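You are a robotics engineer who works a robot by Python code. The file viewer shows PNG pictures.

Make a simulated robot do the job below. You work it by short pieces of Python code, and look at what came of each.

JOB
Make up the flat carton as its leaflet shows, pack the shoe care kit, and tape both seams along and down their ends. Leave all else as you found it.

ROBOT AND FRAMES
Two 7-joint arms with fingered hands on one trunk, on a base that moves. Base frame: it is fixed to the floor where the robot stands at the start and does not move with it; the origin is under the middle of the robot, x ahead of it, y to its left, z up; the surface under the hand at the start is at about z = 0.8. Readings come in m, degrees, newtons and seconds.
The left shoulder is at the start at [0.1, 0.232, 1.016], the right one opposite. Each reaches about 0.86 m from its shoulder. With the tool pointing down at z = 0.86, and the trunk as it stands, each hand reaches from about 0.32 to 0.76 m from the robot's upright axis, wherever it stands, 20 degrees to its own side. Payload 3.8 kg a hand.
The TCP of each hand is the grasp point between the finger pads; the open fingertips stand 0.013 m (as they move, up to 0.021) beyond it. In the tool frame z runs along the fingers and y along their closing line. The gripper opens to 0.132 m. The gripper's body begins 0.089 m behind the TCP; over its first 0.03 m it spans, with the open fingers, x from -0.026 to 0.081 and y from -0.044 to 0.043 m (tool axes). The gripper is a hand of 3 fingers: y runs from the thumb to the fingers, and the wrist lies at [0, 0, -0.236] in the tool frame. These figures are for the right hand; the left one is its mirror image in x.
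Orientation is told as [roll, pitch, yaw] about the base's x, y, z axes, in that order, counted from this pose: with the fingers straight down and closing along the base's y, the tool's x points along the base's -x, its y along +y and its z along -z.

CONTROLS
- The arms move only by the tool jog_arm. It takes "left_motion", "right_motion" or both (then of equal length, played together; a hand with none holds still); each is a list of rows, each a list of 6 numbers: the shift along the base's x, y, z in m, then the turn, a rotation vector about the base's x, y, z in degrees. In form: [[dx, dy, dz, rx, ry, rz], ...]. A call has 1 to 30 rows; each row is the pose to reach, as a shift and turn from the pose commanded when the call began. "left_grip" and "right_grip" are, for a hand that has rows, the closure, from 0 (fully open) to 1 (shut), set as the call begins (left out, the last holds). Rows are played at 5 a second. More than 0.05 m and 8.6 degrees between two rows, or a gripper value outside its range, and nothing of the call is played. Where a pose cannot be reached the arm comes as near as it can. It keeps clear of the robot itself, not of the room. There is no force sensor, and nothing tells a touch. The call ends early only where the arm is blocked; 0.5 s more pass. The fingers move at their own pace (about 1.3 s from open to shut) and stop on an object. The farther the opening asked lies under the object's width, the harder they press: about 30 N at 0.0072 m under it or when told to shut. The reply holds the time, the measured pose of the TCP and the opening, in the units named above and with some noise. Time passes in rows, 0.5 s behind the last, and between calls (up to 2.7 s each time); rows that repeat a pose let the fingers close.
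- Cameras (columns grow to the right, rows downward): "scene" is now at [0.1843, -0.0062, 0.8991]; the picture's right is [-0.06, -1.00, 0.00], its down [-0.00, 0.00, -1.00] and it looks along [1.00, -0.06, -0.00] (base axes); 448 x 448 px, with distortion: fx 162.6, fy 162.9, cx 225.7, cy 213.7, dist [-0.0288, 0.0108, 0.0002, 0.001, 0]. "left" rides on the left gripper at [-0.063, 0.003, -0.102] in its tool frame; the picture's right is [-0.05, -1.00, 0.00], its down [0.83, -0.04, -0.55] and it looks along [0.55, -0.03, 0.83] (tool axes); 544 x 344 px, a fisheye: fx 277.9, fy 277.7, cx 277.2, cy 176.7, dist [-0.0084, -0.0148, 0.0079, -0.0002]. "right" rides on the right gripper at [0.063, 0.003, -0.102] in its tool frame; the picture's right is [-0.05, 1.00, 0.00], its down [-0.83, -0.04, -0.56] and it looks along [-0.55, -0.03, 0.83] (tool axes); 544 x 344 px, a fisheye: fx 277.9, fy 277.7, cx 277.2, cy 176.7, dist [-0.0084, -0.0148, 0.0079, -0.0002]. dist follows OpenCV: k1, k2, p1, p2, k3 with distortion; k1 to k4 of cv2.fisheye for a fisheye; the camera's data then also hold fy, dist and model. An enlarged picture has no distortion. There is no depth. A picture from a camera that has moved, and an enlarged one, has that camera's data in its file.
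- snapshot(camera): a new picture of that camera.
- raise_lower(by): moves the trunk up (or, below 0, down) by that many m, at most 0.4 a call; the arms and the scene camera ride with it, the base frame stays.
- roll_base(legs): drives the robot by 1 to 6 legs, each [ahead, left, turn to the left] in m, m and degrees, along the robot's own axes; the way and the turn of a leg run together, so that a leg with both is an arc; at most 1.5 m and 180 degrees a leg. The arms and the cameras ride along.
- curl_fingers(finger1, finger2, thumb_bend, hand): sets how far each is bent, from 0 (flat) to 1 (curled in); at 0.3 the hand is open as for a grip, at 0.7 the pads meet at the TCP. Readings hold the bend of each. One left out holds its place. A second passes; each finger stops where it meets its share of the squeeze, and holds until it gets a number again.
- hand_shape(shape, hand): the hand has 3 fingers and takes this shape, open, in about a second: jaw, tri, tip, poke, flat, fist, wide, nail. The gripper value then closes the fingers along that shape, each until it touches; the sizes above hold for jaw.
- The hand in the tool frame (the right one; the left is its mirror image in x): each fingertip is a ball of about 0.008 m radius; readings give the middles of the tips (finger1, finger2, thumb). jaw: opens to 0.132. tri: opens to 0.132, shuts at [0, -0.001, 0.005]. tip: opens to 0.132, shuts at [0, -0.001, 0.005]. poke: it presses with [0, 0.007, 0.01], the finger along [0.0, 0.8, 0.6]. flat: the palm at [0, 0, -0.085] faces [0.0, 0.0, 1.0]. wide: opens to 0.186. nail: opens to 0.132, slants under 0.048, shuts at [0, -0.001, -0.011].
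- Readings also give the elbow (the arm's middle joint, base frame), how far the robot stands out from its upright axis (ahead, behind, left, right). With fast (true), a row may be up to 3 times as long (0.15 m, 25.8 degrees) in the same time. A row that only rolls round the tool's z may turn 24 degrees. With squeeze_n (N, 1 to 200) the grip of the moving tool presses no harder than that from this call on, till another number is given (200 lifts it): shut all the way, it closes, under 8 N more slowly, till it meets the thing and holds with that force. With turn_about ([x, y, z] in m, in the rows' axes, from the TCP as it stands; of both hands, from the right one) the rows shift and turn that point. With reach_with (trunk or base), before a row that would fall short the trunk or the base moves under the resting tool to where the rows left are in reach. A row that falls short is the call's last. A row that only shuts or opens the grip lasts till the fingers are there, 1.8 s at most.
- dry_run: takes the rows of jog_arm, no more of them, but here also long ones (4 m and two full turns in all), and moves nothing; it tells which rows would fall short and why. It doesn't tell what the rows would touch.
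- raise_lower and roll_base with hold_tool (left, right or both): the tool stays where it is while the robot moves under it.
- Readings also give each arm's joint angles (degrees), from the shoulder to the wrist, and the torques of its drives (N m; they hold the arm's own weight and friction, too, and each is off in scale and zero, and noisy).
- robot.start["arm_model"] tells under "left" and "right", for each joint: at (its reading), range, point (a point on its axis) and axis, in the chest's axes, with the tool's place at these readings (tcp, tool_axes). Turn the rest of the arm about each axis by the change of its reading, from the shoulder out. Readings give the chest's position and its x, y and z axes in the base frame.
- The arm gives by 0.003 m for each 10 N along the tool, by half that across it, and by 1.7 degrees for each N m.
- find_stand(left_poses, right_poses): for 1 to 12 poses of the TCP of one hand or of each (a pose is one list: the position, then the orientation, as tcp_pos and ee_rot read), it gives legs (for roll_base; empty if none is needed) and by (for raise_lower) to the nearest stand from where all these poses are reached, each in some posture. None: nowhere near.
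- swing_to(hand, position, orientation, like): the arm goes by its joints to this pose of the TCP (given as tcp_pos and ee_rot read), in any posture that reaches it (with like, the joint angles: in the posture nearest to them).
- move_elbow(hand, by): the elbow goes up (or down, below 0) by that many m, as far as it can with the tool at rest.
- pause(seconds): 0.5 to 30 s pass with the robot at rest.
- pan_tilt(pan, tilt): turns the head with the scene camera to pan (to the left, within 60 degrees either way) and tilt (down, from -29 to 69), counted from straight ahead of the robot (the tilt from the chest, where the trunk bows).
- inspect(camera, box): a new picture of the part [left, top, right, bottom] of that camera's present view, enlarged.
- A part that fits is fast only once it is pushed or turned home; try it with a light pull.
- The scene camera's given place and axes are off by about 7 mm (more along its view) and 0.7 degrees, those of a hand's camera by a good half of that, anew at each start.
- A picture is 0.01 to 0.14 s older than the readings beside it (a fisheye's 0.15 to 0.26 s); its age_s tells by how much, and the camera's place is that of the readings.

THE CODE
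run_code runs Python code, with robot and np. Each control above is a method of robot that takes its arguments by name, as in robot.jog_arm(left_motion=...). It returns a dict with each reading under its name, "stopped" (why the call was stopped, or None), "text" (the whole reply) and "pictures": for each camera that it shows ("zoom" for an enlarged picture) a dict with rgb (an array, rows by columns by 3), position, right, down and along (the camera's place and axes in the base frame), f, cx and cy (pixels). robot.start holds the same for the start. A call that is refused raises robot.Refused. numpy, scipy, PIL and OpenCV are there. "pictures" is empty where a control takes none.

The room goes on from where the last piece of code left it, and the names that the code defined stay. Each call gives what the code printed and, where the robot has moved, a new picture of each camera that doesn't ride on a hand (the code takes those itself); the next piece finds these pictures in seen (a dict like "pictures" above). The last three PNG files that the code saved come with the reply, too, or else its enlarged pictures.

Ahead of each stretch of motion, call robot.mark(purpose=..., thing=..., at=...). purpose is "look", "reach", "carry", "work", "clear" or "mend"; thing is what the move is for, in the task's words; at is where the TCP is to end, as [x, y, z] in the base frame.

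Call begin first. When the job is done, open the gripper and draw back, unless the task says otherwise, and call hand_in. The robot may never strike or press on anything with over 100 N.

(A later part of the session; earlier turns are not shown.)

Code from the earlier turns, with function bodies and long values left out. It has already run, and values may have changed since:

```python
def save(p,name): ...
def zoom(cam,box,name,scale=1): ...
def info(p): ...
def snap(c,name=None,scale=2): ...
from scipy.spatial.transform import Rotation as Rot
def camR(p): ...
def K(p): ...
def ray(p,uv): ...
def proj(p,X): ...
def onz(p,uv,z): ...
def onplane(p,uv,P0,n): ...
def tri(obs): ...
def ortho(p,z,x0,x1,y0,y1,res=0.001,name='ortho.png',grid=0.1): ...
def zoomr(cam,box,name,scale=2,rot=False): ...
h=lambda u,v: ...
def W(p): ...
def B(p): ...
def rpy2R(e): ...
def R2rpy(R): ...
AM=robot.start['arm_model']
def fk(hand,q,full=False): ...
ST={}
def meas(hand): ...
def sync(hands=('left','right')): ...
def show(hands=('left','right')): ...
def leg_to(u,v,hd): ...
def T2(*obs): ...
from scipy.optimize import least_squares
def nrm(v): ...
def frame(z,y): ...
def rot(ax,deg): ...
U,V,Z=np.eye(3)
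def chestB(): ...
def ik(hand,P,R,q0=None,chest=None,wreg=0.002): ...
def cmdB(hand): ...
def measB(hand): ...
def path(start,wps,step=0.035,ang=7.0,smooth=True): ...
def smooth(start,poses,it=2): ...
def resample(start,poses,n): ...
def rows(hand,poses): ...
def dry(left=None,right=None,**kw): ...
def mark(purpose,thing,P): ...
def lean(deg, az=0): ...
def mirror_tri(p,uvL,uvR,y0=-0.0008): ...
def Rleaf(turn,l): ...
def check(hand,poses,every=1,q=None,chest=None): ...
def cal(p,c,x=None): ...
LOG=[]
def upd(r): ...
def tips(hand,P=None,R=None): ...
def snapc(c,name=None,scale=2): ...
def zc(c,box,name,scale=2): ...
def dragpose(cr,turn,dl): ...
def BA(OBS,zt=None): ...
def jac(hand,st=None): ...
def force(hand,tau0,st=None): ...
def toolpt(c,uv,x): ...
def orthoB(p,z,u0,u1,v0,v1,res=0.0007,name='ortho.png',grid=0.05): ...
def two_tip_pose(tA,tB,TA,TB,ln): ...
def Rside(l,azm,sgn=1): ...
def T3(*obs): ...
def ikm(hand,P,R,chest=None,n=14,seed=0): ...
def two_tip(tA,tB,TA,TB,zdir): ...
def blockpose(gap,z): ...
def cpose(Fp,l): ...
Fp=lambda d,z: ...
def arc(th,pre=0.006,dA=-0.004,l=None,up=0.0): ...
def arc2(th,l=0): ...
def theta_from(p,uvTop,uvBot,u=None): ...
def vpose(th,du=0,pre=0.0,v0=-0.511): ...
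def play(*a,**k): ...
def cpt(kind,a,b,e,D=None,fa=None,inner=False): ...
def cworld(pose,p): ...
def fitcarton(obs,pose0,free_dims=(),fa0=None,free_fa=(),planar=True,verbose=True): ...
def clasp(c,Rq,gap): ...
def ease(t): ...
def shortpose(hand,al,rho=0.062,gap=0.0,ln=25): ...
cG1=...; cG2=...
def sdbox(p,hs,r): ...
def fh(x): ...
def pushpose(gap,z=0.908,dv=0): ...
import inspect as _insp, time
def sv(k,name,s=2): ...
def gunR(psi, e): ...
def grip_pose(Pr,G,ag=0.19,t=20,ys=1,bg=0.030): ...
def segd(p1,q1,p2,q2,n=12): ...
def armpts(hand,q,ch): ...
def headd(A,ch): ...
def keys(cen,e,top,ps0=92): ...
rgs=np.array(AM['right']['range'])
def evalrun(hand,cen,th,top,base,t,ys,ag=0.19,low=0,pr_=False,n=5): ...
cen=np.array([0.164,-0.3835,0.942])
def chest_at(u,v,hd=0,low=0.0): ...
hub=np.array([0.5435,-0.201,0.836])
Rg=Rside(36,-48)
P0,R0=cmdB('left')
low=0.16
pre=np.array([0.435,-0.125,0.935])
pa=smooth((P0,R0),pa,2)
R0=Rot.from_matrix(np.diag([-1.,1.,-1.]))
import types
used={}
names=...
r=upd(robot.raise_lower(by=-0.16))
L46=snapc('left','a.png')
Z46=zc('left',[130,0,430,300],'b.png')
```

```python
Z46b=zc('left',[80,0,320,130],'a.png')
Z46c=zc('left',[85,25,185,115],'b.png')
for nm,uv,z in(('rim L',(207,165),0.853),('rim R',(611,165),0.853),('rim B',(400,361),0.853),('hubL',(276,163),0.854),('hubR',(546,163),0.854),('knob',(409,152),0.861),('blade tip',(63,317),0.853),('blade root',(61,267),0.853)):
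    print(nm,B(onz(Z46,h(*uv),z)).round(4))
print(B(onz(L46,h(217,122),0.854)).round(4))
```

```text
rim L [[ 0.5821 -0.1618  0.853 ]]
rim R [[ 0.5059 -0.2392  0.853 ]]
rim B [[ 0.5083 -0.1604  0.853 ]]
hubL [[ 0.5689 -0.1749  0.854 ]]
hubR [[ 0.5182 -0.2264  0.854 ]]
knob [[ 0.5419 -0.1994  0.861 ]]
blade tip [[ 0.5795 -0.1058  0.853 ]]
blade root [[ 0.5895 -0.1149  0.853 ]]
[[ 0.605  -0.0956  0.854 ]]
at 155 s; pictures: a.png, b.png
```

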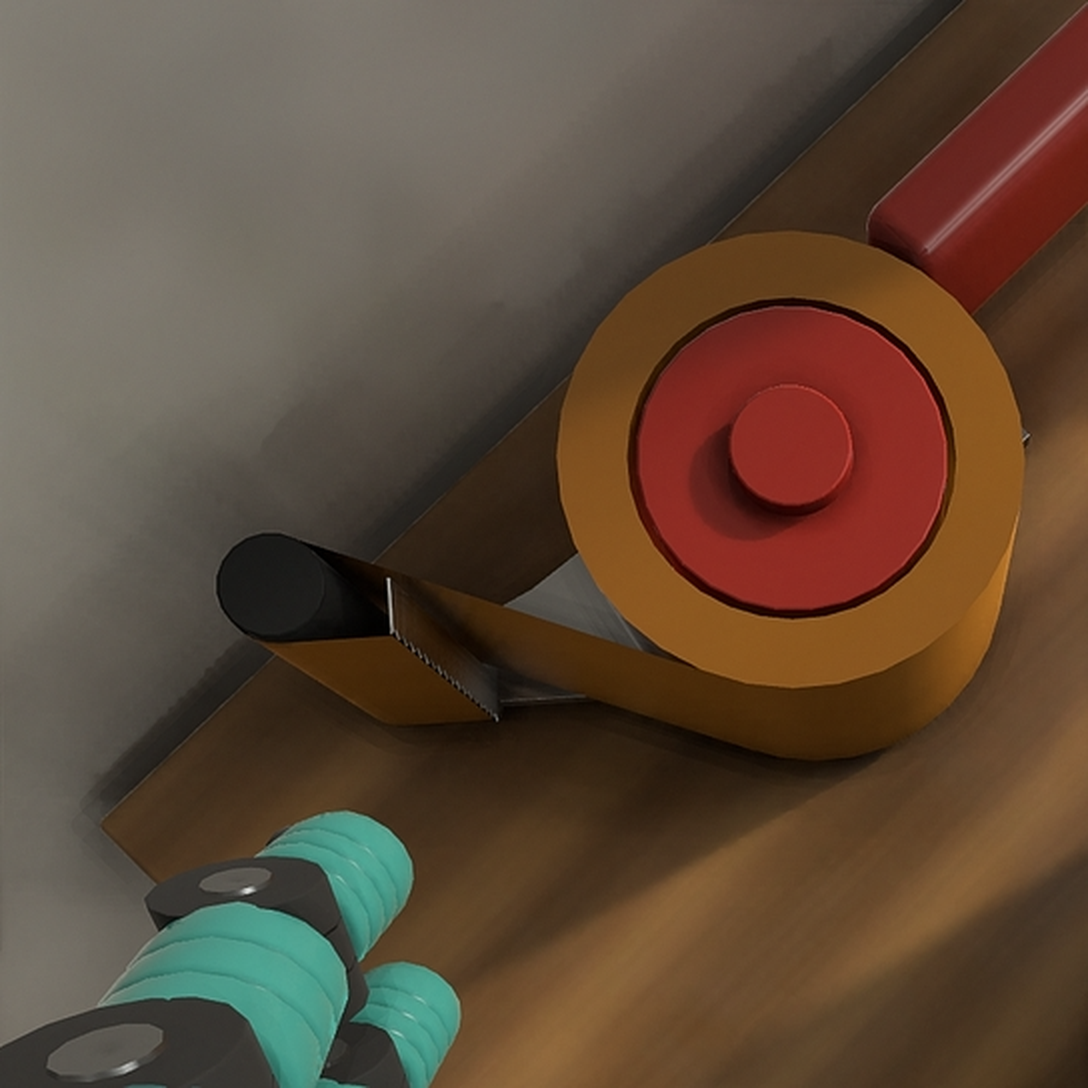

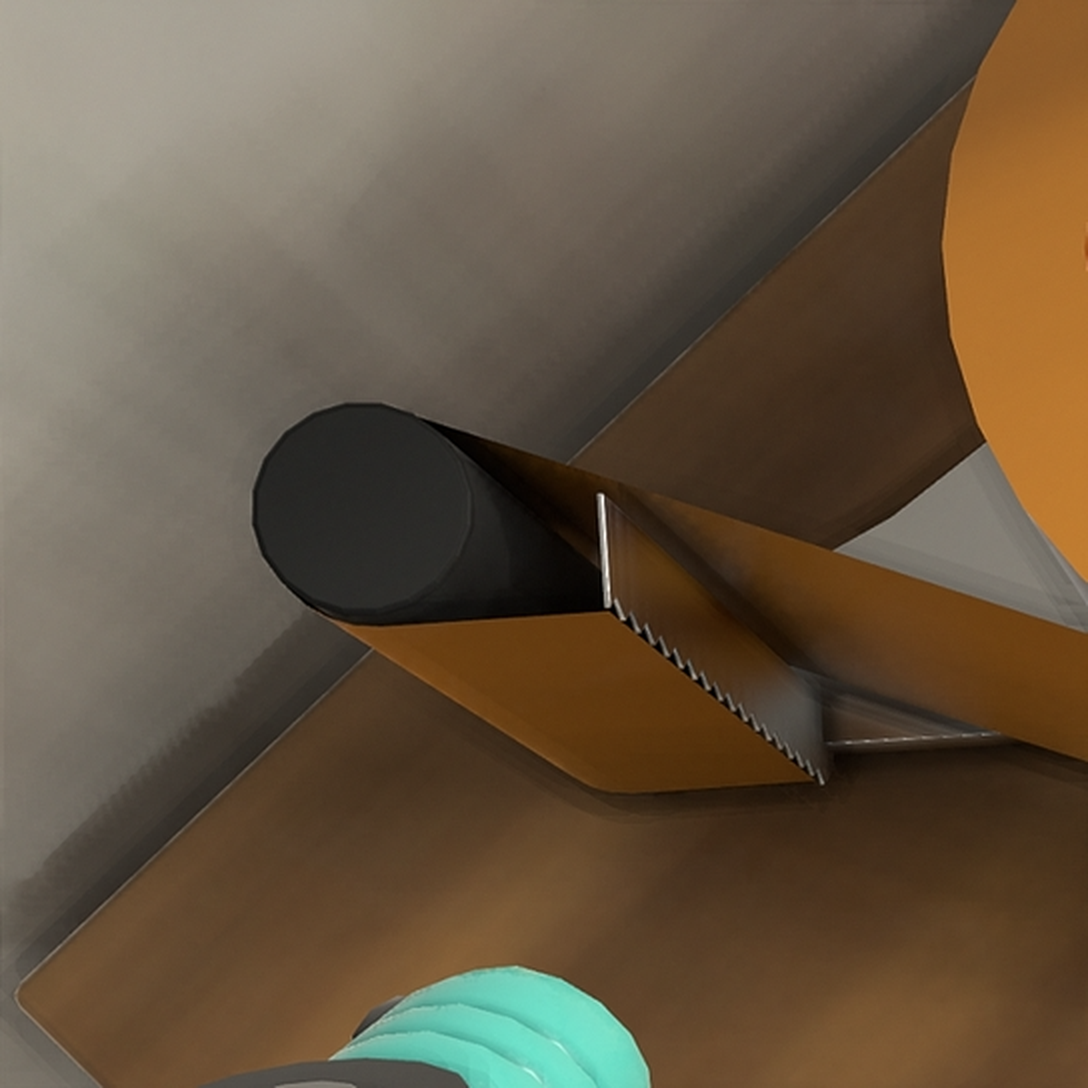

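```python
o=lambda p,uv,z:B(onz(p,h(*uv),z))[0]
for nm,p_,uv,z in(('roller',Z46c,(362,507),0.855),('rollerL',Z46c,(252,507),0.855),('rollerR',Z46c,(472,507),0.855),('tip',Z46c,(609,606),0.853),('root',Z46c,(601,493),0.853),('tipLow',Z46c,(823,784),0.805),('tabTop',Z46c,(365,626),0.853),('tabLow',Z46c,(620,793),0.805),
  ('pl1',Z46c,(838,550),0.804),('pl2',Z46c,(885,520),0.804),('pl3',Z46c,(985,445),0.804),('pl4',Z46c,(832,743),0.804),('pl5',Z46c,(995,735),0.804),('plc',Z46b,(1028,437),0.804),
  ('hL',Z46b,(868,218),0.843),('hR',Z46b,(927,252),0.8455),('h2',Z46b,(1087,103),0.8455),('hl2',Z46b,(1087,8),0.843),('hb',Z46b,(975,310),0.8125),('hb2',Z46b,(1087,203),0.8125)):
    X=o(p_,uv,z); print(nm,X.round(4),'a,b',np.round([-(X[1]+0.0965),-(X[0]-0.604)],4))
for nm,A_,B_ in(('tip',(Z46c,(609,606)),(cG2,(135,374))),('tip',(Z46c,(609,606)),(cG1,(870,574))),('roller',(Z46c,(362,507)),(cG1,(897,613))),('roller',(Z46c,(362,507)),(cG2,(98,355))),('knob',(Z46b,(790,444)),(cG1,(610,546))),('knob',(Z46b,(790,444)),(cG2,(474,341)))):
    print(nm,T3(A_,B_))
hub=np.array([0.5437,-0.2003,0.8365])
Pl_,Rl_=cmdB('left')
pa=path((Pl_,Rl_),[(hub+np.array([-0.012,0.013,0.05]),Rg,0.04),(hub,Rg,0.02)],0.04,8); pa=smooth((Pl_,Rl_),pa,1)
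check('left',pa,2); dry(left=pa)
```

```text
roller [ 0.6056 -0.095   0.855 ] a,b [-0.0015 -0.0016]
rollerL [ 0.6142 -0.0864  0.855 ] a,b [-0.0101 -0.0102]
rollerR [ 0.5971 -0.1036  0.855 ] a,b [0.0071 0.0069]
tip [ 0.5799 -0.1063  0.853 ] a,b [0.0098 0.0241]
root [ 0.5899 -0.1148  0.853 ] a,b [0.0183 0.0141]
tipLow [ 0.5781 -0.1063  0.805 ] a,b [0.0098 0.0259]
tabTop [ 0.5975 -0.0854  0.853 ] a,b [-0.0111  0.0065]
tabLow [ 0.5971 -0.0855  0.805 ] a,b [-0.011   0.0069]
pl1 [ 0.6011 -0.1314  0.804 ] a,b [0.0349 0.0029]
pl2 [ 0.5995 -0.1391  0.804 ] a,b [0.0426 0.0045]
pl3 [ 0.5973 -0.1568  0.804 ] a,b [0.0603 0.0067]
pl4 [ 0.582  -0.1113  0.804 ] a,b [0.0148 0.022 ]
pl5 [ 0.5666 -0.1283  0.804 ] a,b [0.0318 0.0374]
plc [ 0.5297 -0.2747  0.804 ] a,b [0.1782 0.0743]
hL [ 0.5801 -0.2617  0.843 ] a,b [0.1652 0.0239]
hR [ 0.5622 -0.2642  0.8455] a,b [0.1677 0.0418]
h2 [ 0.5611 -0.3199  0.8455] a,b [0.2234 0.0429]
hl2 [ 0.58   -0.3401  0.843 ] a,b [0.2436 0.024 ]
hb [ 0.5625 -0.2851  0.8125] a,b [0.1886 0.0415]
hb2 [ 0.5621 -0.3307  0.8125] a,b [0.2342 0.0419]
tip (array([ 0.579, -0.107,  0.854]), 0.0006)
tip (array([ 0.5796, -0.1066,  0.8537]), 0.0004)
roller (array([ 0.6073, -0.0942,  0.8521]), 0.0009)
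roller (array([ 0.6063, -0.0951,  0.854 ]), 0.0003)
knob (array([ 0.545 , -0.2014,  0.8563]), 0.0002)
knob (array([ 0.5447, -0.2012,  0.8569]), 0.0001)
0 [ 0.459 -0.14   0.919] {'q': array([ 117.,   63.,  -70.,   76.,  -79.,   62., -100.]), 'ep': 0.0, 'er': 0.0, 'elb': array([0.12, 0.13, 1.07]), 'wr': array([ 0.37, -0.04,  1.11])}
2 [ 0.508 -0.172  0.897] {'q': array([ 117.,   52.,  -71.,   59.,  -79.,   61., -107.]), 'ep': 0.0, 'er': 0.0, 'elb': array([0.15, 0.07, 1.06]), 'wr': array([ 0.41, -0.07,  1.09])}
4 [ 0.536 -0.192  0.87 ] {'q': array([ 117.,   43.,  -71.,   45.,  -78.,   60., -113.]), 'ep': 0.0, 'er': 0.0, 'elb': array([0.17, 0.02, 1.04]), 'wr': array([ 0.44, -0.09,  1.06])}
6 [ 0.544 -0.2    0.836] {'q': array([ 115.,   38.,  -71.,   39.,  -78.,   58., -117.]), 'ep': 0.0, 'er': 0.0, 'elb': array([0.17, 0.01, 1.02]), 'wr': array([ 0.45, -0.1 ,  1.03])}
every row is in reach
left fingertips at the last pose, as now bent (base frame): [[0.949, 0.104, 0.844], [0.934, 0.117, 0.83], [0.845, -0.003, 0.837]]
at 155 s; pictures: scene
```

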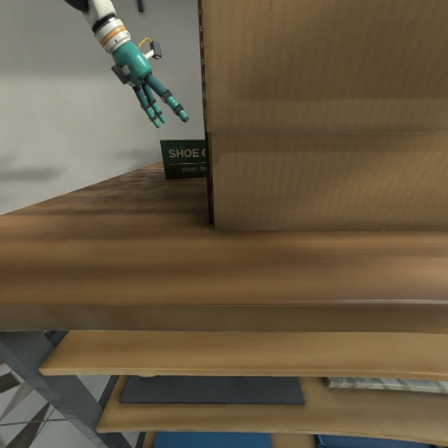

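```python
GUN=dict(r=0.012,tip=np.array([0.0115,0.0263]),hub=np.array([0.1055,0.062]),R=0.054,hb=0.035,h0=0.167,h1=0.296)
GHOME=(np.array([0.6058,-0.0950,0.829]),np.c_[-V,-U,Z])
hub=np.array([0.5440,-0.2005,0.8355])
pa=path(cmdB('left'),[(hub+np.array([-0.012,0.013,0.05]),Rg,0.04),(hub,Rg,0.02)],0.04,8); pa=smooth(cmdB('left'),pa,1)
mark('reach','tape gun',hub)
play(left=pa)
L47=snapc('left','a.png')
print(tips('left'))
```

```text
t 157.8 stopped: None | base uv [-0.247 -0.274] hd 0.2 chest [-0.197 -0.276  1.025]
  left P [ 0.5409 -0.2016  0.8414] z [ 0.39 -0.44 -0.81] y [ 0.74  0.67 -0.01] w 0.1313 bend [0.3, 0.3, 0.29] q [115.1, 38.7, -69.8, 40.0, -78.7, 58.8, -115.3] elb [0.17 0.01 1.02] ('err', array([-0.0031, -0.0011,  0.0059]))
[[ 0.6040497  -0.1609694   0.8431275 ]
 [ 0.59129528 -0.1471984   0.82949173]
 [ 0.48687176 -0.25376198  0.8383592 ]]
at 158 s; pictures: scene, a.png
```

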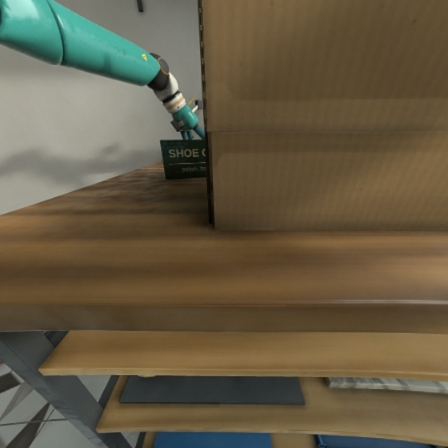

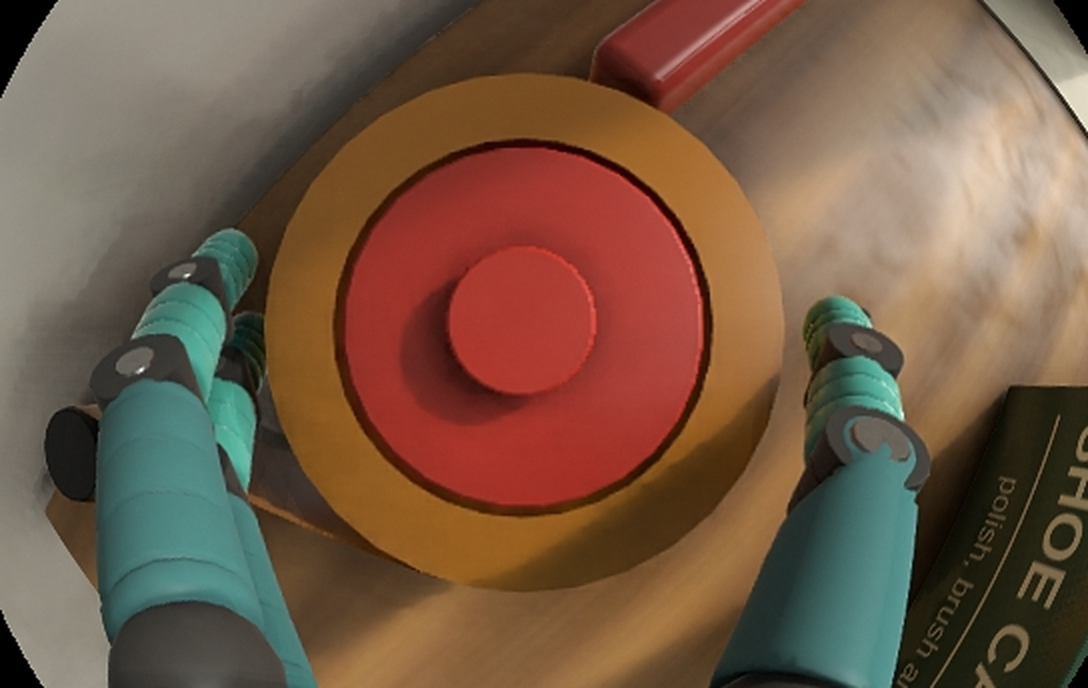

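```python
def linkframes(hand,q):
    m=AM[hand]; R=np.eye(3); t=np.zeros(3); out=[]
    for i in range(7):
        a=nrm(np.array(m['axis'][i])); p=np.array(m['point'][i]); pw=R@p+t; aw=R@a
        Ri=Rot.from_rotvec(a*np.radians(q[i]-m['at'][i])).as_matrix(); t=R@(p-Ri@p)+t; R=R@Ri
        out.append((pw,aw,R.copy()))
    return out
def Yg(hand,st):
    g=np.array(st['chest axes'])@np.array([0,0,9.81]); L=linkframes(hand,st[hand+'_joint angles']); Y=np.zeros((7,28))
    for j in range(7):
        for i in range(j+1):
            Y[i,4*j]=L[i][1]@np.cross(L[j][0]-L[i][0],g)
            for k in range(3): Y[i,4*j+1+k]=L[i][1]@np.cross(L[j][2][:,k],g)
    return Y
def dirs(hand,log):
    d=np.zeros(7); out=[]; qp=None
    for l in log:
        q=np.array(l[hand+'_joint angles'])
        if qp is not None:
            dq=q-qp; d=np.clip(d+dq/0.6,-1,1)
        qp=q; out.append(d.copy())
    return np.array(out)
GM={}
def fitg(hand,log=None,sel=None):
    log=log or LOG; Ys=np.array([Yg(hand,l) for l in log]); tau=np.array([l[hand+'_joint torques'] for l in log]); Dd=dirs(hand,log)
    if sel is not None: Ys,tau,Dd=Ys[sel],tau[sel],Dd[sel]
    sg=np.array([.5,.5,.3,.3,.06,.06,.05])
    def f(x): return np.r_[(((Ys@x[:28])*(1+x[28:35])+x[35:42]+Dd*x[42:49]-tau)/sg).ravel(),x[28:35]/0.03,x[:28]*0.3]
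    s=least_squares(f,np.zeros(49),loss='cauchy' if False else 'soft_l1'); s=least_squares(f,s.x,loss='cauchy'); GM[hand]=s.x
    res=f(s.x)[:tau.size].reshape(-1,7)*sg; print(hand,len(tau),'mad',(1.48*np.median(abs(res),0)).round(3),'fric',s.x[42:49].round(2),'scale',s.x[28:35].round(2))
    return res
def tres(hand,st=None,fr=True):
    st=st or ST; x=GM[hand]; d=dirs(hand,LOG)[-1]*fr
    return (np.array(st[hand+'_joint torques'])-((Yg(hand,st)@x[:28])*(1+x[28:35])+x[35:42]+d*x[42:49]))/(1+x[28:35])
for hd_ in('left','right'):
    res=fitg(hd_); print(res[-4:].round(2))
def wrench(hand,Pc=None,st=None,fr=True):
    st=st or ST; Jv,Jw=jac(hand,st); d=tres(hand,st,fr); w=1/np.array([.5,.5,.3,.3,.06,.06,.05])
    A=Jv.T.copy()
    if Pc is not None:
        r=Pc-measB(hand)[0]; A=A+Jw.T@np.array([[0,-r[2],r[1]],[r[2],0,-r[0]],[-r[1],r[0],0]])
    x=np.linalg.lstsq(A*w[:,None],d*w,rcond=None)[0]; return (-x).round(1),(d-A@x).round(2)
print(wrench('left'),wrench('right'))
```

```text
left 55 mad [0.877 0.577 0.471 0.265 0.085 0.115 0.04 ] fric [ 0.36  0.14  0.08  0.12  0.02  0.06 -0.  ] scale [ 0.02 -0.01 -0.01 -0.28 -0.    0.01 -0.  ]
[[-1.5  -0.53 -0.1  -0.09  0.07  0.05 -0.04]
 [-0.34  0.17  0.1   0.    0.01  0.02 -0.01]
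 [ 0.56  0.54  0.62  0.11 -0.11  0.21  0.04]
 [-1.5   0.04 -0.12 -0.05 -0.07 -0.17  0.05]]
right 55 mad [0.554 0.801 0.589 0.468 0.043 0.098 0.034] fric [-0.13  0.26  0.03  0.2   0.    0.01 -0.  ] scale [-0.01  0.   -0.01  0.01 -0.    0.01  0.  ]
[[ 0.   -0.27  0.22 -0.51  0.02 -0.02  0.  ]
 [ 0.06  0.16  0.24 -0.44  0.01  0.03 -0.04]
 [ 1.29 -2.1  -0.24 -0.42  0.06 -0.1   0.02]
 [ 1.06 -1.05 -0.27 -0.7  -0.02 -0.02 -0.02]]
(array([ 1.7, -0.8, -1.7]), array([ 0.67, -0.53, -0.21, -0.01, -0.03,  0.01, -0.05])) (array([ 0. , -0.2,  0. ]), array([-1.08,  1.04,  0.29,  0.65, -0.02,  0.  ,  0.02]))
at 158 s; pictures: none, as the robot has not moved
```

```python
Pg=hub+np.array([0.002,0.001,-0.007])
mark('reach','tape gun',hub)
play(left=[(Pg,Rg)])
play(left=[(Pg,Rg)],lg=1.0,squeeze_n=200)
Mg=measB('left'); tau_a=tres('left',fr=False); print(tau_a.round(2),wrench('left'))
L48=snapc('left','a.png')
```

```text
t 158.4 stopped: None | base uv [-0.247 -0.274] hd 0.2 chest [-0.197 -0.276  1.025]
  left P [ 0.5435 -0.202   0.834 ] z [ 0.39 -0.44 -0.81] y [ 0.74  0.67 -0.01] w 0.1313 bend [0.3, 0.3, 0.29] q [114.5, 38.1, -69.6, 38.8, -78.5, 58.4, -116.5] elb [0.17 0.01 1.02] ('err', array([-0.0025, -0.0025,  0.0055]))
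t 160.1 stopped: None | base uv [-0.247 -0.274] hd 0.2 chest [-0.197 -0.276  1.025]
  left P [ 0.5431 -0.202   0.8337] z [ 0.39 -0.44 -0.81] y [ 0.74  0.67 -0.01] w 0.1005 bend [0.41, 0.4, 0.39] q [114.5, 38.1, -69.6, 38.9, -78.6, 58.4, -116.4] elb [0.17 0.01 1.02] ('err', array([-0.0029, -0.0025,  0.0052]))
[-0.09  1.18 -0.24  0.27 -0.15 -0.13  0.04] (array([-0.2, -0.7, -0.4]), array([ 0.07,  0.71, -0.35,  0.7 , -0.01, -0.01,  0.04]))
at 160 s; pictures: scene, a.png
```

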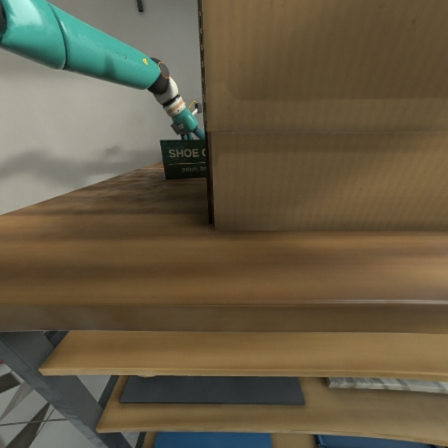

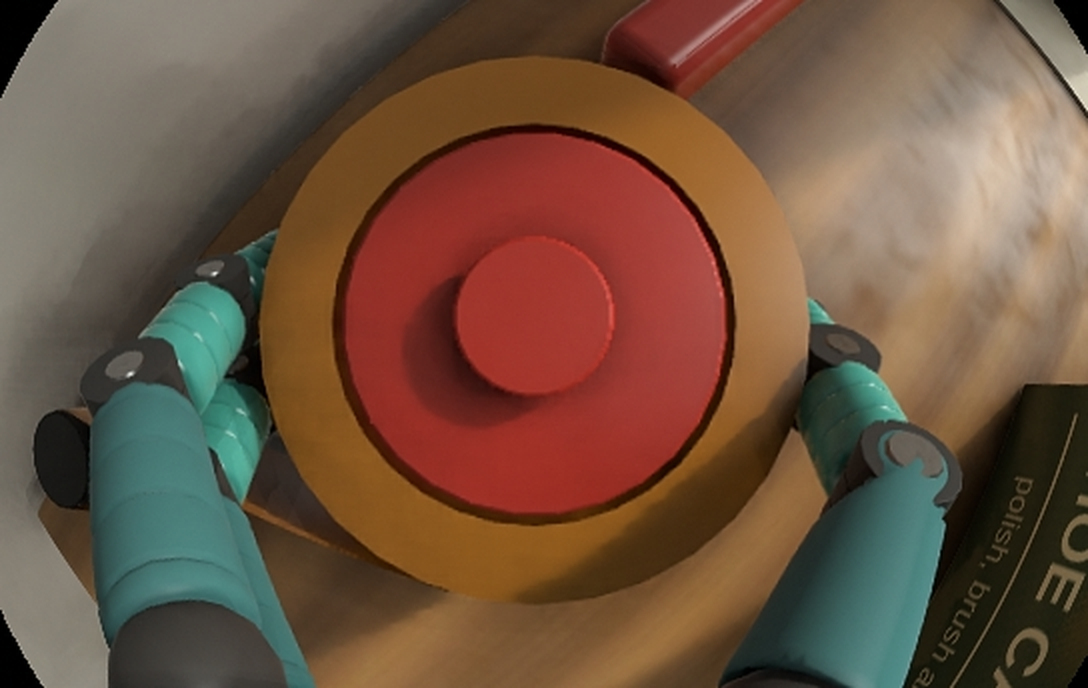

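```python
GL=(Mg[1].T@(GHOME[0]-Mg[0]),Mg[1].T@GHOME[1])   # gun in left tool frame
P1_=np.array([0.45,-0.165,0.95])
pa=path(cmdB('left'),[(Pg+np.array([-0.002,0,0.025]),Rg,0.0125),(Pg+np.array([-0.03,0.01,0.09]),Rg,0.03),(P1_,Rg,0.035)],0.04,8); pa=smooth(cmdB('left'),pa,1)
mark('carry','tape gun',P1_)
play(left=pa)
print(tres('left',fr=False).round(2),wrench('left'))
L49=snapc('left','a.png')
```

```text
t 162.4 stopped: None | base uv [-0.247 -0.274] hd 0.2 chest [-0.197 -0.276  1.025]
  left P [ 0.4464 -0.1669  0.9534] z [ 0.39 -0.44 -0.81] y [ 0.74  0.67 -0.01] w 0.0972 bend [0.41, 0.4, 0.41] q [120.0, 62.2, -68.4, 78.6, -80.6, 65.3, -93.5] elb [0.13 0.12 1.09] ('err', array([-0.0036, -0.0019,  0.0034]))
[ 4.46  0.45  1.97 -0.62  0.13 -0.76 -0.02] (array([-0.2,  0.6, -5.2]), array([ 0.85, -0.17, -0.5 , -0.65,  0.04, -0.  , -0.02]))
at 162 s; pictures: scene, a.png
```

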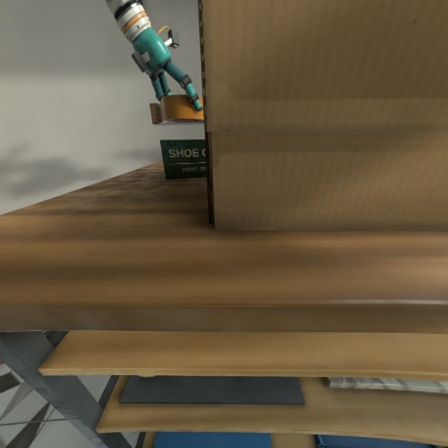

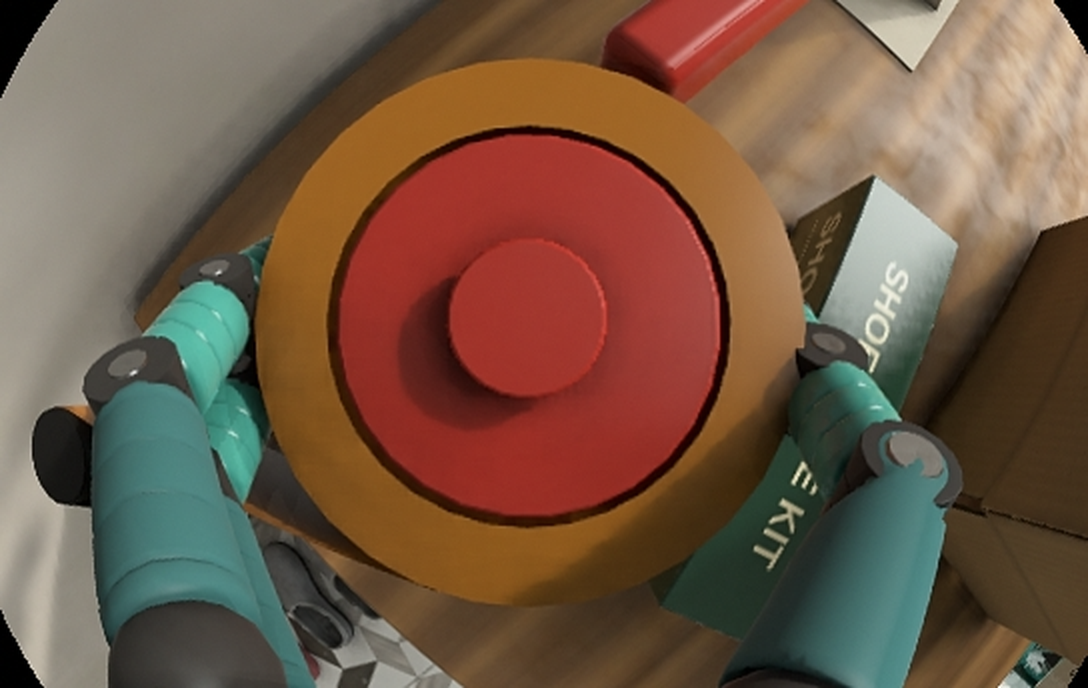

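```python
def ik2(hand,P,R,q0,ch,elb=None,we=0.02):
    cp,cR=ch; Pc=cR.T@(np.array(P)-cp); Rc=cR.T@R; q0=np.clip(np.array(q0,float),rgs[:,0]+.5,rgs[:,1]-.5); mid=rgs.mean(1); hw=(rgs[:,1]-rgs[:,0])/2
    def f(q):
        p,T_,pts,_=fk(hand,q,True); r=np.r_[(p-Pc),0.2*Rot.from_matrix(T_@Rc.T).as_rotvec(),0.0005*np.radians(q-q0),0.002*((q-mid)/hw)**5]
        if elb is not None: r=np.r_[r,we*((cR@pts[3]+cp)[2]-elb)]
        return r
    s=least_squares(f,q0,bounds=(rgs[:,0],rgs[:,1]),x_scale=30,max_nfev=40); e=f(s.x)
    return dict(q=s.x.round(0),ep=round(float(np.linalg.norm(e[:6])),4),m=round(float(np.min(np.minimum(s.x-rgs[:,0],rgs[:,1]-s.x)))),A=armpts(hand,s.x,ch))
def armd(A,B_):
    S=lambda A:[(A['sh'],A['el'],.05),(A['el'],A['wr'],.045),(A['wr'],A['palm'],.05),(A['palm'],A['tcp'],.04),(A['palm'],A['cam'],.025)]
    return min(segd(a,b,c,d)-r1-r2 for a,b,r1 in S(A) for c,d,r2 in S(B_))
def holder(cen,top):
    e=V
    return dict(H0=(np.array([cen[0],cen[1]+0.04,top+0.07]),Rside(35,-80)),H1=(np.array([cen[0],cen[1]+0.04,top+0.012]),Rside(40,-80)),H3=(np.array([cen[0]-0.058,cen[1]+0.06,top+0.014]),Rside(68,-35)))
def evalall(base,t,top=1.002,low=0,ag=0.19,pr_=False):
    ch=chest_at(*base,low=low); KK=[grip_pose(P,gunR(ps,V),ag,t,1,0.035) for P,ps in keys(cen,V,top)]
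    q=np.array([80,50,-60,90,60,-30,90.]); best=None
    for s in ikm('right',*KK[2],chest=ch,n=4)[:2]:
        res={}
        for order in([2,1,0],[3,4,5,6]):
            q=s['q'] if order[0]==2 else res[2]['q']
            for i in order: res[i]=ik2('right',*KK[i],q,ch,elb=1.35); q=res[i]['q']
        m=min(r['m']-r['ep']*3000 for r in res.values())
        if best is None or m>best[0]: best=(m,res)
    res=best[1]; q=np.array([110,52,-100,80,-53,40,-120.]); HH={}
    for k_,v_ in holder(cen,top).items(): HH[k_]=ik2('left',*v_,q,ch,elb=0.9 if k_=='H3' else None); q=HH[k_]['q']
    out=dict(mR=round(best[0]),headR=round(min(headd(r['A'],ch) for r in res.values()),3),mL=[r['m'] if r['ep']<0.002 else -r['ep'] for r in HH.values()],headL=round(min(headd(r['A'],ch) for r in HH.values()),3),
      d1=round(min(armd(res[i]['A'],HH['H1']['A']) for i in(0,1)),3),d3=[round(armd(res[i]['A'],HH['H3']['A']),3) for i in range(2,7)])
    if pr_:
        for i in sorted(res): print('R',i,res[i]['q'],res[i]['m'],res[i]['A']['el'].round(2),res[i]['A']['wr'].round(2))
        for k_ in HH: print('L',k_,HH[k_]['q'],HH[k_]['m'],HH[k_]['A']['el'].round(2),HH[k_]['A']['wr'].round(2))
    return out
t0=time.time()
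for t_ in(30,40):
    for base in((-0.30,-0.17,0),(-0.35,-0.17,0),(-0.30,-0.22,0),(-0.35,-0.22,0),(-0.35,-0.15,-12),(-0.40,-0.15,-12)):
        print(t_,base,evalall(base,t_))
print(time.time()-t0)
```

```text
30 (-0.3, -0.17, 0) {'mR': 3, 'headR': np.float64(0.021), 'mL': [53, 53, -0.0022], 'headL': np.float64(-0.032), 'd1': np.float64(0.163), 'd3': [np.float64(0.122), np.float64(0.075), np.float64(-0.086), np.float64(-0.07), np.float64(-0.018)]}
30 (-0.35, -0.17, 0) {'mR': 13, 'headR': np.float64(0.052), 'mL': [48, 49, -0.0063], 'headL': np.float64(0.017), 'd1': np.float64(0.163), 'd3': [np.float64(0.119), np.float64(0.072), np.float64(-0.079), np.float64(-0.084), np.float64(-0.014)]}
30 (-0.3, -0.22, 0) {'mR': 4, 'headR': np.float64(0.042), 'mL': [53, 50, -0.0109], 'headL': np.float64(-0.038), 'd1': np.float64(0.163), 'd3': [np.float64(0.117), np.float64(0.072), np.float64(-0.077), np.float64(-0.08), np.float64(-0.068)]}
30 (-0.35, -0.22, 0) {'mR': 13, 'headR': np.float64(0.059), 'mL': [57, 57, -0.0161], 'headL': np.float64(0.021), 'd1': np.float64(0.163), 'd3': [np.float64(0.111), np.float64(0.064), np.float64(-0.02), np.float64(-0.076), np.float64(0.01)]}
30 (-0.35, -0.15, -12) {'mR': 21, 'headR': np.float64(0.043), 'mL': [56, 59, 0], 'headL': np.float64(0.022), 'd1': np.float64(0.163), 'd3': [np.float64(0.123), np.float64(0.075), np.float64(-0.071), np.float64(-0.05), np.float64(-0.007)]}
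30 (-0.4, -0.15, -12) {'mR': 20, 'headR': np.float64(0.066), 'mL': [57, 58, -0.0043], 'headL': np.float64(0.066), 'd1': np.float64(0.163), 'd3': [np.float64(0.12), np.float64(0.074), np.float64(-0.072), np.float64(-0.065), np.float64(-0.007)]}
40 (-0.3, -0.17, 0) {'mR': 11, 'headR': np.float64(0.054), 'mL': [53, 53, -0.0022], 'headL': np.float64(-0.032), 'd1': np.float64(0.163), 'd3': [np.float64(0.132), np.float64(0.085), np.float64(-0.085), np.float64(-0.073), np.float64(-0.005)]}
40 (-0.35, -0.17, 0) {'mR': 15, 'headR': np.float64(0.079), 'mL': [48, 49, -0.0063], 'headL': np.float64(0.017), 'd1': np.float64(0.163), 'd3': [np.float64(0.129), np.float64(0.083), np.float64(-0.072), np.float64(-0.074), np.float64(0.005)]}
40 (-0.3, -0.22, 0) {'mR': 10, 'headR': np.float64(0.067), 'mL': [53, 50, -0.0109], 'headL': np.float64(-0.038), 'd1': np.float64(0.163), 'd3': [np.float64(0.128), np.float64(0.084), np.float64(-0.067), np.float64(-0.078), np.float64(-0.057)]}
40 (-0.35, -0.22, 0) {'mR': 16, 'headR': np.float64(0.068), 'mL': [57, 57, -0.0161], 'headL': np.float64(0.021), 'd1': np.float64(0.163), 'd3': [np.float64(0.121), np.float64(0.073), np.float64(-0.003), np.float64(-0.082), np.float64(0.037)]}
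40 (-0.35, -0.15, -12) {'mR': 19, 'headR': np.float64(0.067), 'mL': [56, 59, 0], 'headL': np.float64(0.022), 'd1': np.float64(0.163), 'd3': [np.float64(0.133), np.float64(0.085), np.float64(-0.066), np.float64(-0.055), np.float64(0.01)]}
40 (-0.4, -0.15, -12) {'mR': 15, 'headR': np.float64(0.063), 'mL': [57, 58, -0.0043], 'headL': np.float64(0.066), 'd1': np.float64(0.163), 'd3': [np.float64(0.131), np.float64(0.084), np.float64(-0.066), np.float64(-0.072), np.float64(0.013)]}
30.983799934387207
at 162 s; pictures: none, as the robot has not moved
```

```python
def holder(cen,top):
    return dict(H0=(np.array([cen[0],cen[1]+0.04,top+0.07]),Rside(30,-86,-1)),H1=(np.array([cen[0],cen[1]+0.04,top+0.012]),Rside(35,-84,-1)),H3=(np.array([cen[0],cen[1]+0.124-0.033,0.905]),Rside(82,-90,-1)))
def evalall(base,t,top=1.002,low=0,ag=0.19,pr_=False):
    ch=chest_at(*base,low=low); KK=[grip_pose(P,gunR(ps,V),ag,t,1,0.035) for P,ps in keys(cen,V,top)]; best=None
    for s in ikm('right',*KK[2],chest=ch,n=6)[:3]:
        res={}
        for order in([2,1,0],[3,4,5,6]):
            q=s['q'] if order[0]==2 else res[2]['q']
            for i in order: res[i]=ik2('right',*KK[i],q,ch,elb=1.3,we=0.005); q=res[i]['q']
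        m=min(r['m']-r['ep']*3000 for r in res.values())
        if best is None or m>best[0]: best=(m,res)
    res=best[1]; q=np.array([110,52,-100,80,-53,40,60.]); HH={}
    for k_,v_ in holder(cen,top).items(): HH[k_]=ik2('left',*v_,q,ch); q=HH[k_]['q']
    out=dict(mR=round(best[0]),headR=round(min(headd(r['A'],ch) for r in res.values()),3),mL=[(r['m'],int(r['q'][3])) if r['ep']<0.002 else -r['ep'] for r in HH.values()],
      d1=round(min(armd(res[i]['A'],HH['H1']['A']) for i in(0,1)),3),d3=[float(round(armd(res[i]['A'],HH['H3']['A']),3)) for i in range(2,7)])
    if pr_:
        for i in sorted(res): print('R',i,res[i]['q'],res[i]['m'],res[i]['A']['el'].round(2),res[i]['A']['wr'].round(2))
        for k_ in HH: print('L',k_,HH[k_]['q'],HH[k_]['m'],HH[k_]['A']['el'].round(2),HH[k_]['A']['wr'].round(2))
    return out
for base in((-0.33,-0.18,0),(-0.35,-0.20,0),(-0.37,-0.15,-8),(-0.39,-0.13,-15)):
    print(base,evalall(base,35,pr_=base[2] in(-8,)))
ch=chest_at(-0.37,-0.15,-8)
for psh in(130,150,170):
  for hp in((0.15,-0.12,1.20),(0.2,-0.12,1.2)):
    G=gunR(psh,V); Pr_=np.array(hp)-G[:,0]*0.1055-G[:,1]*0.062
    Rl=G@GL[1].T; Pl=Pr_-Rl@GL[0]
    print(psh,hp,'L',[(s['q'],s['m'],s['elb']) for s in ikm('left',Pl,Rl,ch,n=6)[:2]],'\n     R',[(s['q'],s['m'],s['elb']) for s in ikm('right',*grip_pose(Pr_,G,0.19,35,1,0.035),ch,n=6)[:2]])
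```

```text
(-0.33, -0.18, 0) {'mR': 13, 'headR': np.float64(0.057), 'mL': [(48, 68), (49, 75), (46, 66)], 'd1': np.float64(0.172), 'd3': [0.245, 0.222, 0.157, 0.073, 0.132]}
(-0.35, -0.2, 0) {'mR': 17, 'headR': np.float64(0.069), 'mL': [(49, 65), (51, 72), (48, 61)], 'd1': np.float64(0.172), 'd3': [0.245, 0.222, 0.157, 0.073, 0.132]}
R 0 [  86.   92.  -72.  111. -112.   43.  -42.] 33 [-0.3  -0.69  1.28] [-0.03 -0.57  1.27]
R 1 [  91.   89.  -64.  109. -106.   54.  -47.] 35 [-0.29 -0.69  1.29] [-0.03 -0.54  1.34]
R 2 [  93.   74.  -59.  116. -118.   71.  -28.] 28 [-0.21 -0.65  1.28] [-0.03 -0.42  1.34]
R 3 [ 107.   62.  -73.  116. -120.   75.  -14.] 28 [-0.16 -0.59  1.32] [-0.03 -0.32  1.34]
R 4 [ 134.   15. -102.   88. -113.   90.  -22.] 25 [-0.12 -0.32  1.38] [-0.03 -0.05  1.27]
R 5 [ 131.    1. -110.   80. -112.   89.  -19.] 24 [-0.11 -0.25  1.33] [-0.03 -0.01  1.18]
R 6 [ 124.   35.  -96.  107. -122.   81.   -3.] 34 [-0.1  -0.44  1.37] [-0.03 -0.17  1.27]
L H0 [111.  27. -90.  60. -55.  58.  62.] 50 [-0.01  0.02  1.29] [ 0.16 -0.23  1.28]
L H1 [102.  29. -87.  68. -64.  49.  66.] 52 [0.   0.05 1.24] [ 0.15 -0.21  1.21]
L H3 [ 52.  25. -45.  61. -46.  47.  -2.] 48 [-0.07  0.13  0.99] [ 0.16 -0.06  0.94]
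(-0.37, -0.15, -8) {'mR': 24, 'headR': np.float64(0.068), 'mL': [(50, 60), (52, 68), (48, 61)], 'd1': np.float64(0.172), 'd3': [0.245, 0.222, 0.157, 0.073, 0.132]}
(-0.39, -0.13, -15) {'mR': 21, 'headR': np.float64(0.067), 'mL': [(55, 60), (57, 68), (52, 63)], 'd1': np.float64(0.172), 'd3': [0.245, 0.222, 0.157, 0.073, 0.132]}
130 (0.15, -0.12, 1.2) L [(array([ 33.,  13., -35., 118., 101.,  54., -19.]), 26.0, array([-0.16,  0.1 ,  0.91])), (array([ 39.,  21., -42., 118., -75., -65., 163.]), 9.0, array([-0.12,  0.13,  0.93]))] 
     R [(array([  97.,   39.,  -45.,  108., -128.,   80.,   11.]), 35.0, array([-0.08, -0.51,  1.25])), (array([ 154.,   47., -120.,  109., -114.,   27.,   48.]), 16.0, array([-0.22, -0.46,  1.48]))]
130 (0.2, -0.12, 1.2) L [(array([ 39.,  17., -34., 109., 103.,  55., -12.]), 35.0, array([-0.12,  0.11,  0.93])), (array([ 44.,  23., -41., 109., -73., -63., 170.]), 2.0, array([-0.1 ,  0.13,  0.96]))] 
     R [(array([  97.,   36.,  -46.,   98., -128.,   73.,    4.]), 36.0, array([-0.08, -0.49,  1.25])), (array([ 154.,   39., -128.,   98., -108.,   17.,   44.]), 16.0, array([-0.21, -0.42,  1.48]))]
150 (0.15, -0.12, 1.2) L [(array([ 35.,  28., -38., 124., 115.,  53., -35.]), 20.0, array([-0.13,  0.18,  0.94])), (array([ 33.,  25., -36., 124., 115.,  49., -37.]), 20.0, array([-0.14,  0.17,  0.93]))] 
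     R [(array([  80.,   39.,  -34.,  117., -136.,   71.,   20.]), 27.0, array([-0.1 , -0.54,  1.17])), (array([ 126.,   60.,  -95.,  118., -140.,   36.,   65.]), 24.0, array([-0.18, -0.56,  1.39]))]
150 (0.2, -0.12, 1.2) L [(array([ 39.,  27., -35., 115., 114.,  47., -30.]), 29.0, array([-0.12,  0.17,  0.95])), (array([ 54.,  43., -56., 115., -59., -69., 163.]), 9.0, array([-0.06,  0.21,  1.04]))] 
     R [(array([  81.,   37.,  -36.,  106., -135.,   65.,   13.]), 29.0, array([-0.09, -0.53,  1.17])), (array([ 127.,   56., -100.,  107., -139.,   28.,   63.]), 25.0, array([-0.16, -0.54,  1.39]))]
170 (0.15, -0.12, 1.2) L [(array([ 21.,   1., -11., 129.,  -5., -24.,  54.]), 15.0, array([-0.23,  0.06,  0.88])), (array([ 21.,  -0., -11., 129.,  -4., -24.,  52.]), 15.0, array([-0.23,  0.06,  0.88]))] 
     R [(array([118.,  64., -99., 123.,   3., -36., -73.]), 21.0, array([-0.17, -0.59,  1.35])), (array([  61.,   32.,  -24.,  122., -146.,   62.,   23.]), 18.0, array([-0.13, -0.53,  1.06]))]
170 (0.2, -0.12, 1.2) L [(array([ 27.,   2.,  -7., 119.,  -1., -21.,  53.]), 25.0, array([-0.19,  0.06,  0.89])), (array([ 27.,   2.,  -7., 119.,   0., -21.,  52.]), 25.0, array([-0.19,  0.06,  0.89]))] 
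     R [(array([ 122.,   58., -106.,  112.,   -5.,  -29.,  -62.]), 32.0, array([-0.16, -0.56,  1.36])), (array([  64.,   30.,  -24.,  111., -143.,   56.,   18.]), 21.0, array([-0.12, -0.52,  1.07]))]
at 162 s; pictures: none, as the robot has not moved
```

```python
BT=(-0.37,-0.15,-8); chT=chest_at(*BT)
def follow(hand,poses,q,ch):
    mm=999; ep=0
    for P,R in poses:
        s=ik2(hand,P,R,q,ch); q=s['q']; mm=min(mm,s['m']); ep=max(ep,s['ep'])
    return s,mm,ep
# left pose after raising and driving (tool rides with the base)
def ride(P,R,b0,b1):
    Rh=rot(Z,b1[2]-b0[2]); return np.array([b1[0],b1[1],0])+Rh@(P-np.array([b0[0],b0[1],0])),Rh@R
Ls=ride(np.array([0.39,-0.14,1.12]),Rg,(-0.247,-0.274,0),BT); qLs=ik('left',*Ls,[112,52,-100,65,-50,50,-120],chT); print(Ls[0],qLs)
def hopose(hp,psh,gam,yaw):
    G=rot(Z,yaw)@rot(V,gam)@gunR(psh,V); Pr_=np.array(hp)-G[:,0]*0.1055-G[:,1]*0.062
    Rl=G@GL[1].T; return (Pr_-Rl@GL[0],Rl),grip_pose(Pr_,G,0.19,35,1,0.035),G,Pr_
t0=time.time(); out=[]
for psh in(130,155,180):
  for gam in(0,25):
    for yaw in(-25,0):
        Lh,Rh_,G,Pr_=hopose((0.2,-0.2,1.2),psh,gam,yaw)
        s,mm,ep=follow('left',path(Ls,[Lh],0.08,15),qLs['q'],chT)
        r_=ik2('right',*Rh_,[90,45,-50,105,-128,65,0],chT)
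        print(psh,gam,yaw,'L',s['q'],mm,ep,'R',r_['q'],r_['m'],r_['ep'],'d',round(armd(s['A'],r_['A']),3),round(headd(s['A'],chT),3))
print(time.time()-t0)
```

```text
[ 0.27944996 -0.10595734  1.12      ] {'q': array([ 115.,   57., -104.,   73.,  -51.,   48., -109.]), 'ep': 0.0, 'er': 0.0, 'elb': array([-0.04,  0.19,  1.33]), 'wr': array([0.2 , 0.01, 1.31])}
130 0 -25 L [  29.  -14.   -7.  105. -139.    3. -139.] 4 0.0001 R [ 120.   48.  -77.  105. -123.   78.   39.] 37 0.0 d 0.008 0.023
130 0 0 L [  31.  -23.  -11.   95. -129.  -24. -172.] 0 0.0331 R [  99.   53.  -53.  103. -118.   63.    3.] 41 0.0 d 0.009 -0.001
130 25 -25 L [  35.  -23.    5.  118. -164.   44. -120.] 0 0.027 R [117.  43. -69.  79. -98.  78.  18.] 37 0.0 d 0.014 -0.009
130 25 0 L [ 139.   18. -131.  110. -146.   95.   62.] 1 0.0001 R [109.  41. -56.  68. -91.  76. -16.] 39 0.0 d 0.008 0.071
155 0 -25 L [  33.    7.  -13.  107. -137.    7. -141.] 14 0 R [ 102.   56.  -67.  121. -145.   74.   62.] 19 0.0 d 0.008 0.101
155 0 0 L [  28.  -23.   -5.  106. -164.    4. -156.] 0 0.0228 R [  78.   56.  -40.  109. -124.   48.   16.] 35 0.0 d 0.009 -0.005
155 25 -25 L [  40.   -1.   -4.  119. -161.   52. -116.] 3 0.0001 R [ 102.   54.  -57.  103. -115.   72.   49.] 41 0.0 d 0.008 0.078
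155 25 0 L [ 140.   27. -136.  118. -163.   87.   44.] 0 0.0069 R [ 92.  50. -44.  87. -96.  65.   6.] 50 0.0 d 0.008 0.07
180 0 -25 L [  41.   28.  -21.  108. -137.   10. -141.] 22 0 R [  87.   59.  -61.  128. -164.   70.   83.] 0 0.0193 d 0.011 0.116
180 0 0 L [  31.  -18.   -3.  114. -164.   27. -170.] 0 0.0139 R [  52.   37.  -16.  112. -132.   45.   13.] 32 0.0 d 0.008 0.005
180 25 -25 L [  49.   34.  -19.  116. -140.   43. -114.] 24 0 R [  79.   51.  -42.  120. -142.   77.   74.] 22 0.0001 d 0.008 0.116
180 25 0 L [ 153.   22. -147.  121. -164.   68.   36.] 0 0.023 R [  74.   54.  -35.  103. -110.   50.   32.] 41 0.0 d 0.002 0.079
11.780514240264893
at 162 s; pictures: none, as the robot has not moved
```

```python
t0=time.time()
for hp in((0.2,-0.28,1.2),(0.12,-0.30,1.17)):
 for psh in(140,155):
  for gam in(5,15):
    for yaw in(-20,-32):
        Lh,Rh_,G,Pr_=hopose(hp,psh,gam,yaw)
        s,mm,ep=follow('left',path(Ls,[Lh],0.08,15),qLs['q'],chT)
        r_=ik2('right',*Rh_,[100,50,-60,105,-128,70,40],chT)
        print(hp,psh,gam,yaw,'L',s['q'],mm,ep,'R',r_['q'],r_['m'],r_['ep'],'hd',round(headd(s['A'],chT),3),round(headd(r_['A'],chT),3))
print(time.time()-t0)
```

```text
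(0.2, -0.28, 1.2) 140 5 -20 L [  33.  -23.   -8.   98. -164.    5. -133.] 0 0.0102 R [ 101.   64.  -60.  111. -121.   67.   29.] 33 0.0 hd -0.005 0.112
(0.2, -0.28, 1.2) 140 5 -32 L [  36.  -12.  -10.  100. -144.   11. -136.] 8 0.0001 R [ 117.   62.  -78.  112. -123.   73.   48.] 32 0.0 hd 0.024 0.112
(0.2, -0.28, 1.2) 140 15 -20 L [  34.  -23.   -5.  103. -164.   20. -131.] 0 0.025 R [ 105.   63.  -63.  101. -108.   67.   23.] 43 0.0 hd -0.011 0.112
(0.2, -0.28, 1.2) 140 15 -32 L [  37.  -17.   -6.  106. -163.   28. -121.] 0 0.0001 R [ 115.   61.  -73.  104. -112.   73.   40.] 40 0.0 hd 0.001 0.112
(0.2, -0.28, 1.2) 155 5 -20 L [  35.  -17.   -8.  102. -156.   15. -146.] 0 0.0015 R [  87.   68.  -50.  118. -132.   61.   42.] 26 0.0 hd 0.007 0.113
(0.2, -0.28, 1.2) 155 5 -32 L [  40.    1.  -15.  100. -139.   13. -139.] 14 0 R [ 105.   67.  -70.  122. -137.   72.   63.] 22 0.0 hd 0.074 0.112
(0.2, -0.28, 1.2) 155 15 -20 L [  36.  -23.   -3.  107. -164.   31. -142.] 0 0.0102 R [  93.   67.  -54.  110. -117.   61.   38.] 34 0.0 hd -0.018 0.113
(0.2, -0.28, 1.2) 155 15 -32 L [  40.   -5.   -9.  106. -151.   32. -130.] 10 0 R [ 107.   67.  -69.  115. -124.   68.   59.] 29 0.0 hd 0.052 0.112
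(0.12, -0.3, 1.17) 140 5 -20 L [  18.  -23.  -24.  104. -129.   -4. -172.] 0 0.0182 R [  97.   76.  -57.  130. -122.   69.   38.] 14 0.0 hd -0.011 0.113
(0.12, -0.3, 1.17) 140 5 -32 L [  21.  -18.  -21.  109. -149.    9. -141.] 1 0.0001 R [ 114.   71.  -75.  132. -124.   79.   56.] 12 0.0 hd -0.011 0.112
(0.12, -0.3, 1.17) 140 15 -20 L [  18.  -23.  -20.  111. -164.   14. -134.] 0 0.0359 R [ 102.   75.  -60.  121. -108.   67.   32.] 23 0.0 hd -0.023 0.112
(0.12, -0.3, 1.17) 140 15 -32 L [  20.  -23.  -18.  115. -164.   26. -128.] 0 0.0063 R [ 113.   72.  -71.  124. -112.   76.   49.] 20 0.0 hd -0.034 0.112
(0.12, -0.3, 1.17) 155 5 -20 L [  19.  -23.  -20.  110. -160.   13. -151.] 0 0.0112 R [  69.   73.  -33.  136. -133.   68.   43.] 8 0.0 hd -0.023 0.115
(0.12, -0.3, 1.17) 155 5 -32 L [  26.   -8.  -21.  111. -147.   15. -144.] 7 0.0001 R [  90.   73.  -54.  140. -138.   82.   64.] 4 0.0001 hd 0.012 0.113
(0.12, -0.3, 1.17) 155 15 -20 L [  20.  -23.  -18.  115. -164.   26. -144.] 0 0.0214 R [  81.   78.  -43.  129. -118.   64.   44.] 15 0.0 hd -0.034 0.114
(0.12, -0.3, 1.17) 155 15 -32 L [  26.  -13.  -18.  117. -160.   33. -132.] 2 0.0001 R [  96.   76.  -57.  134. -125.   76.   64.] 10 0.0 hd -0.008 0.113
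15.775910139083862
at 162 s; pictures: none, as the robot has not moved
```

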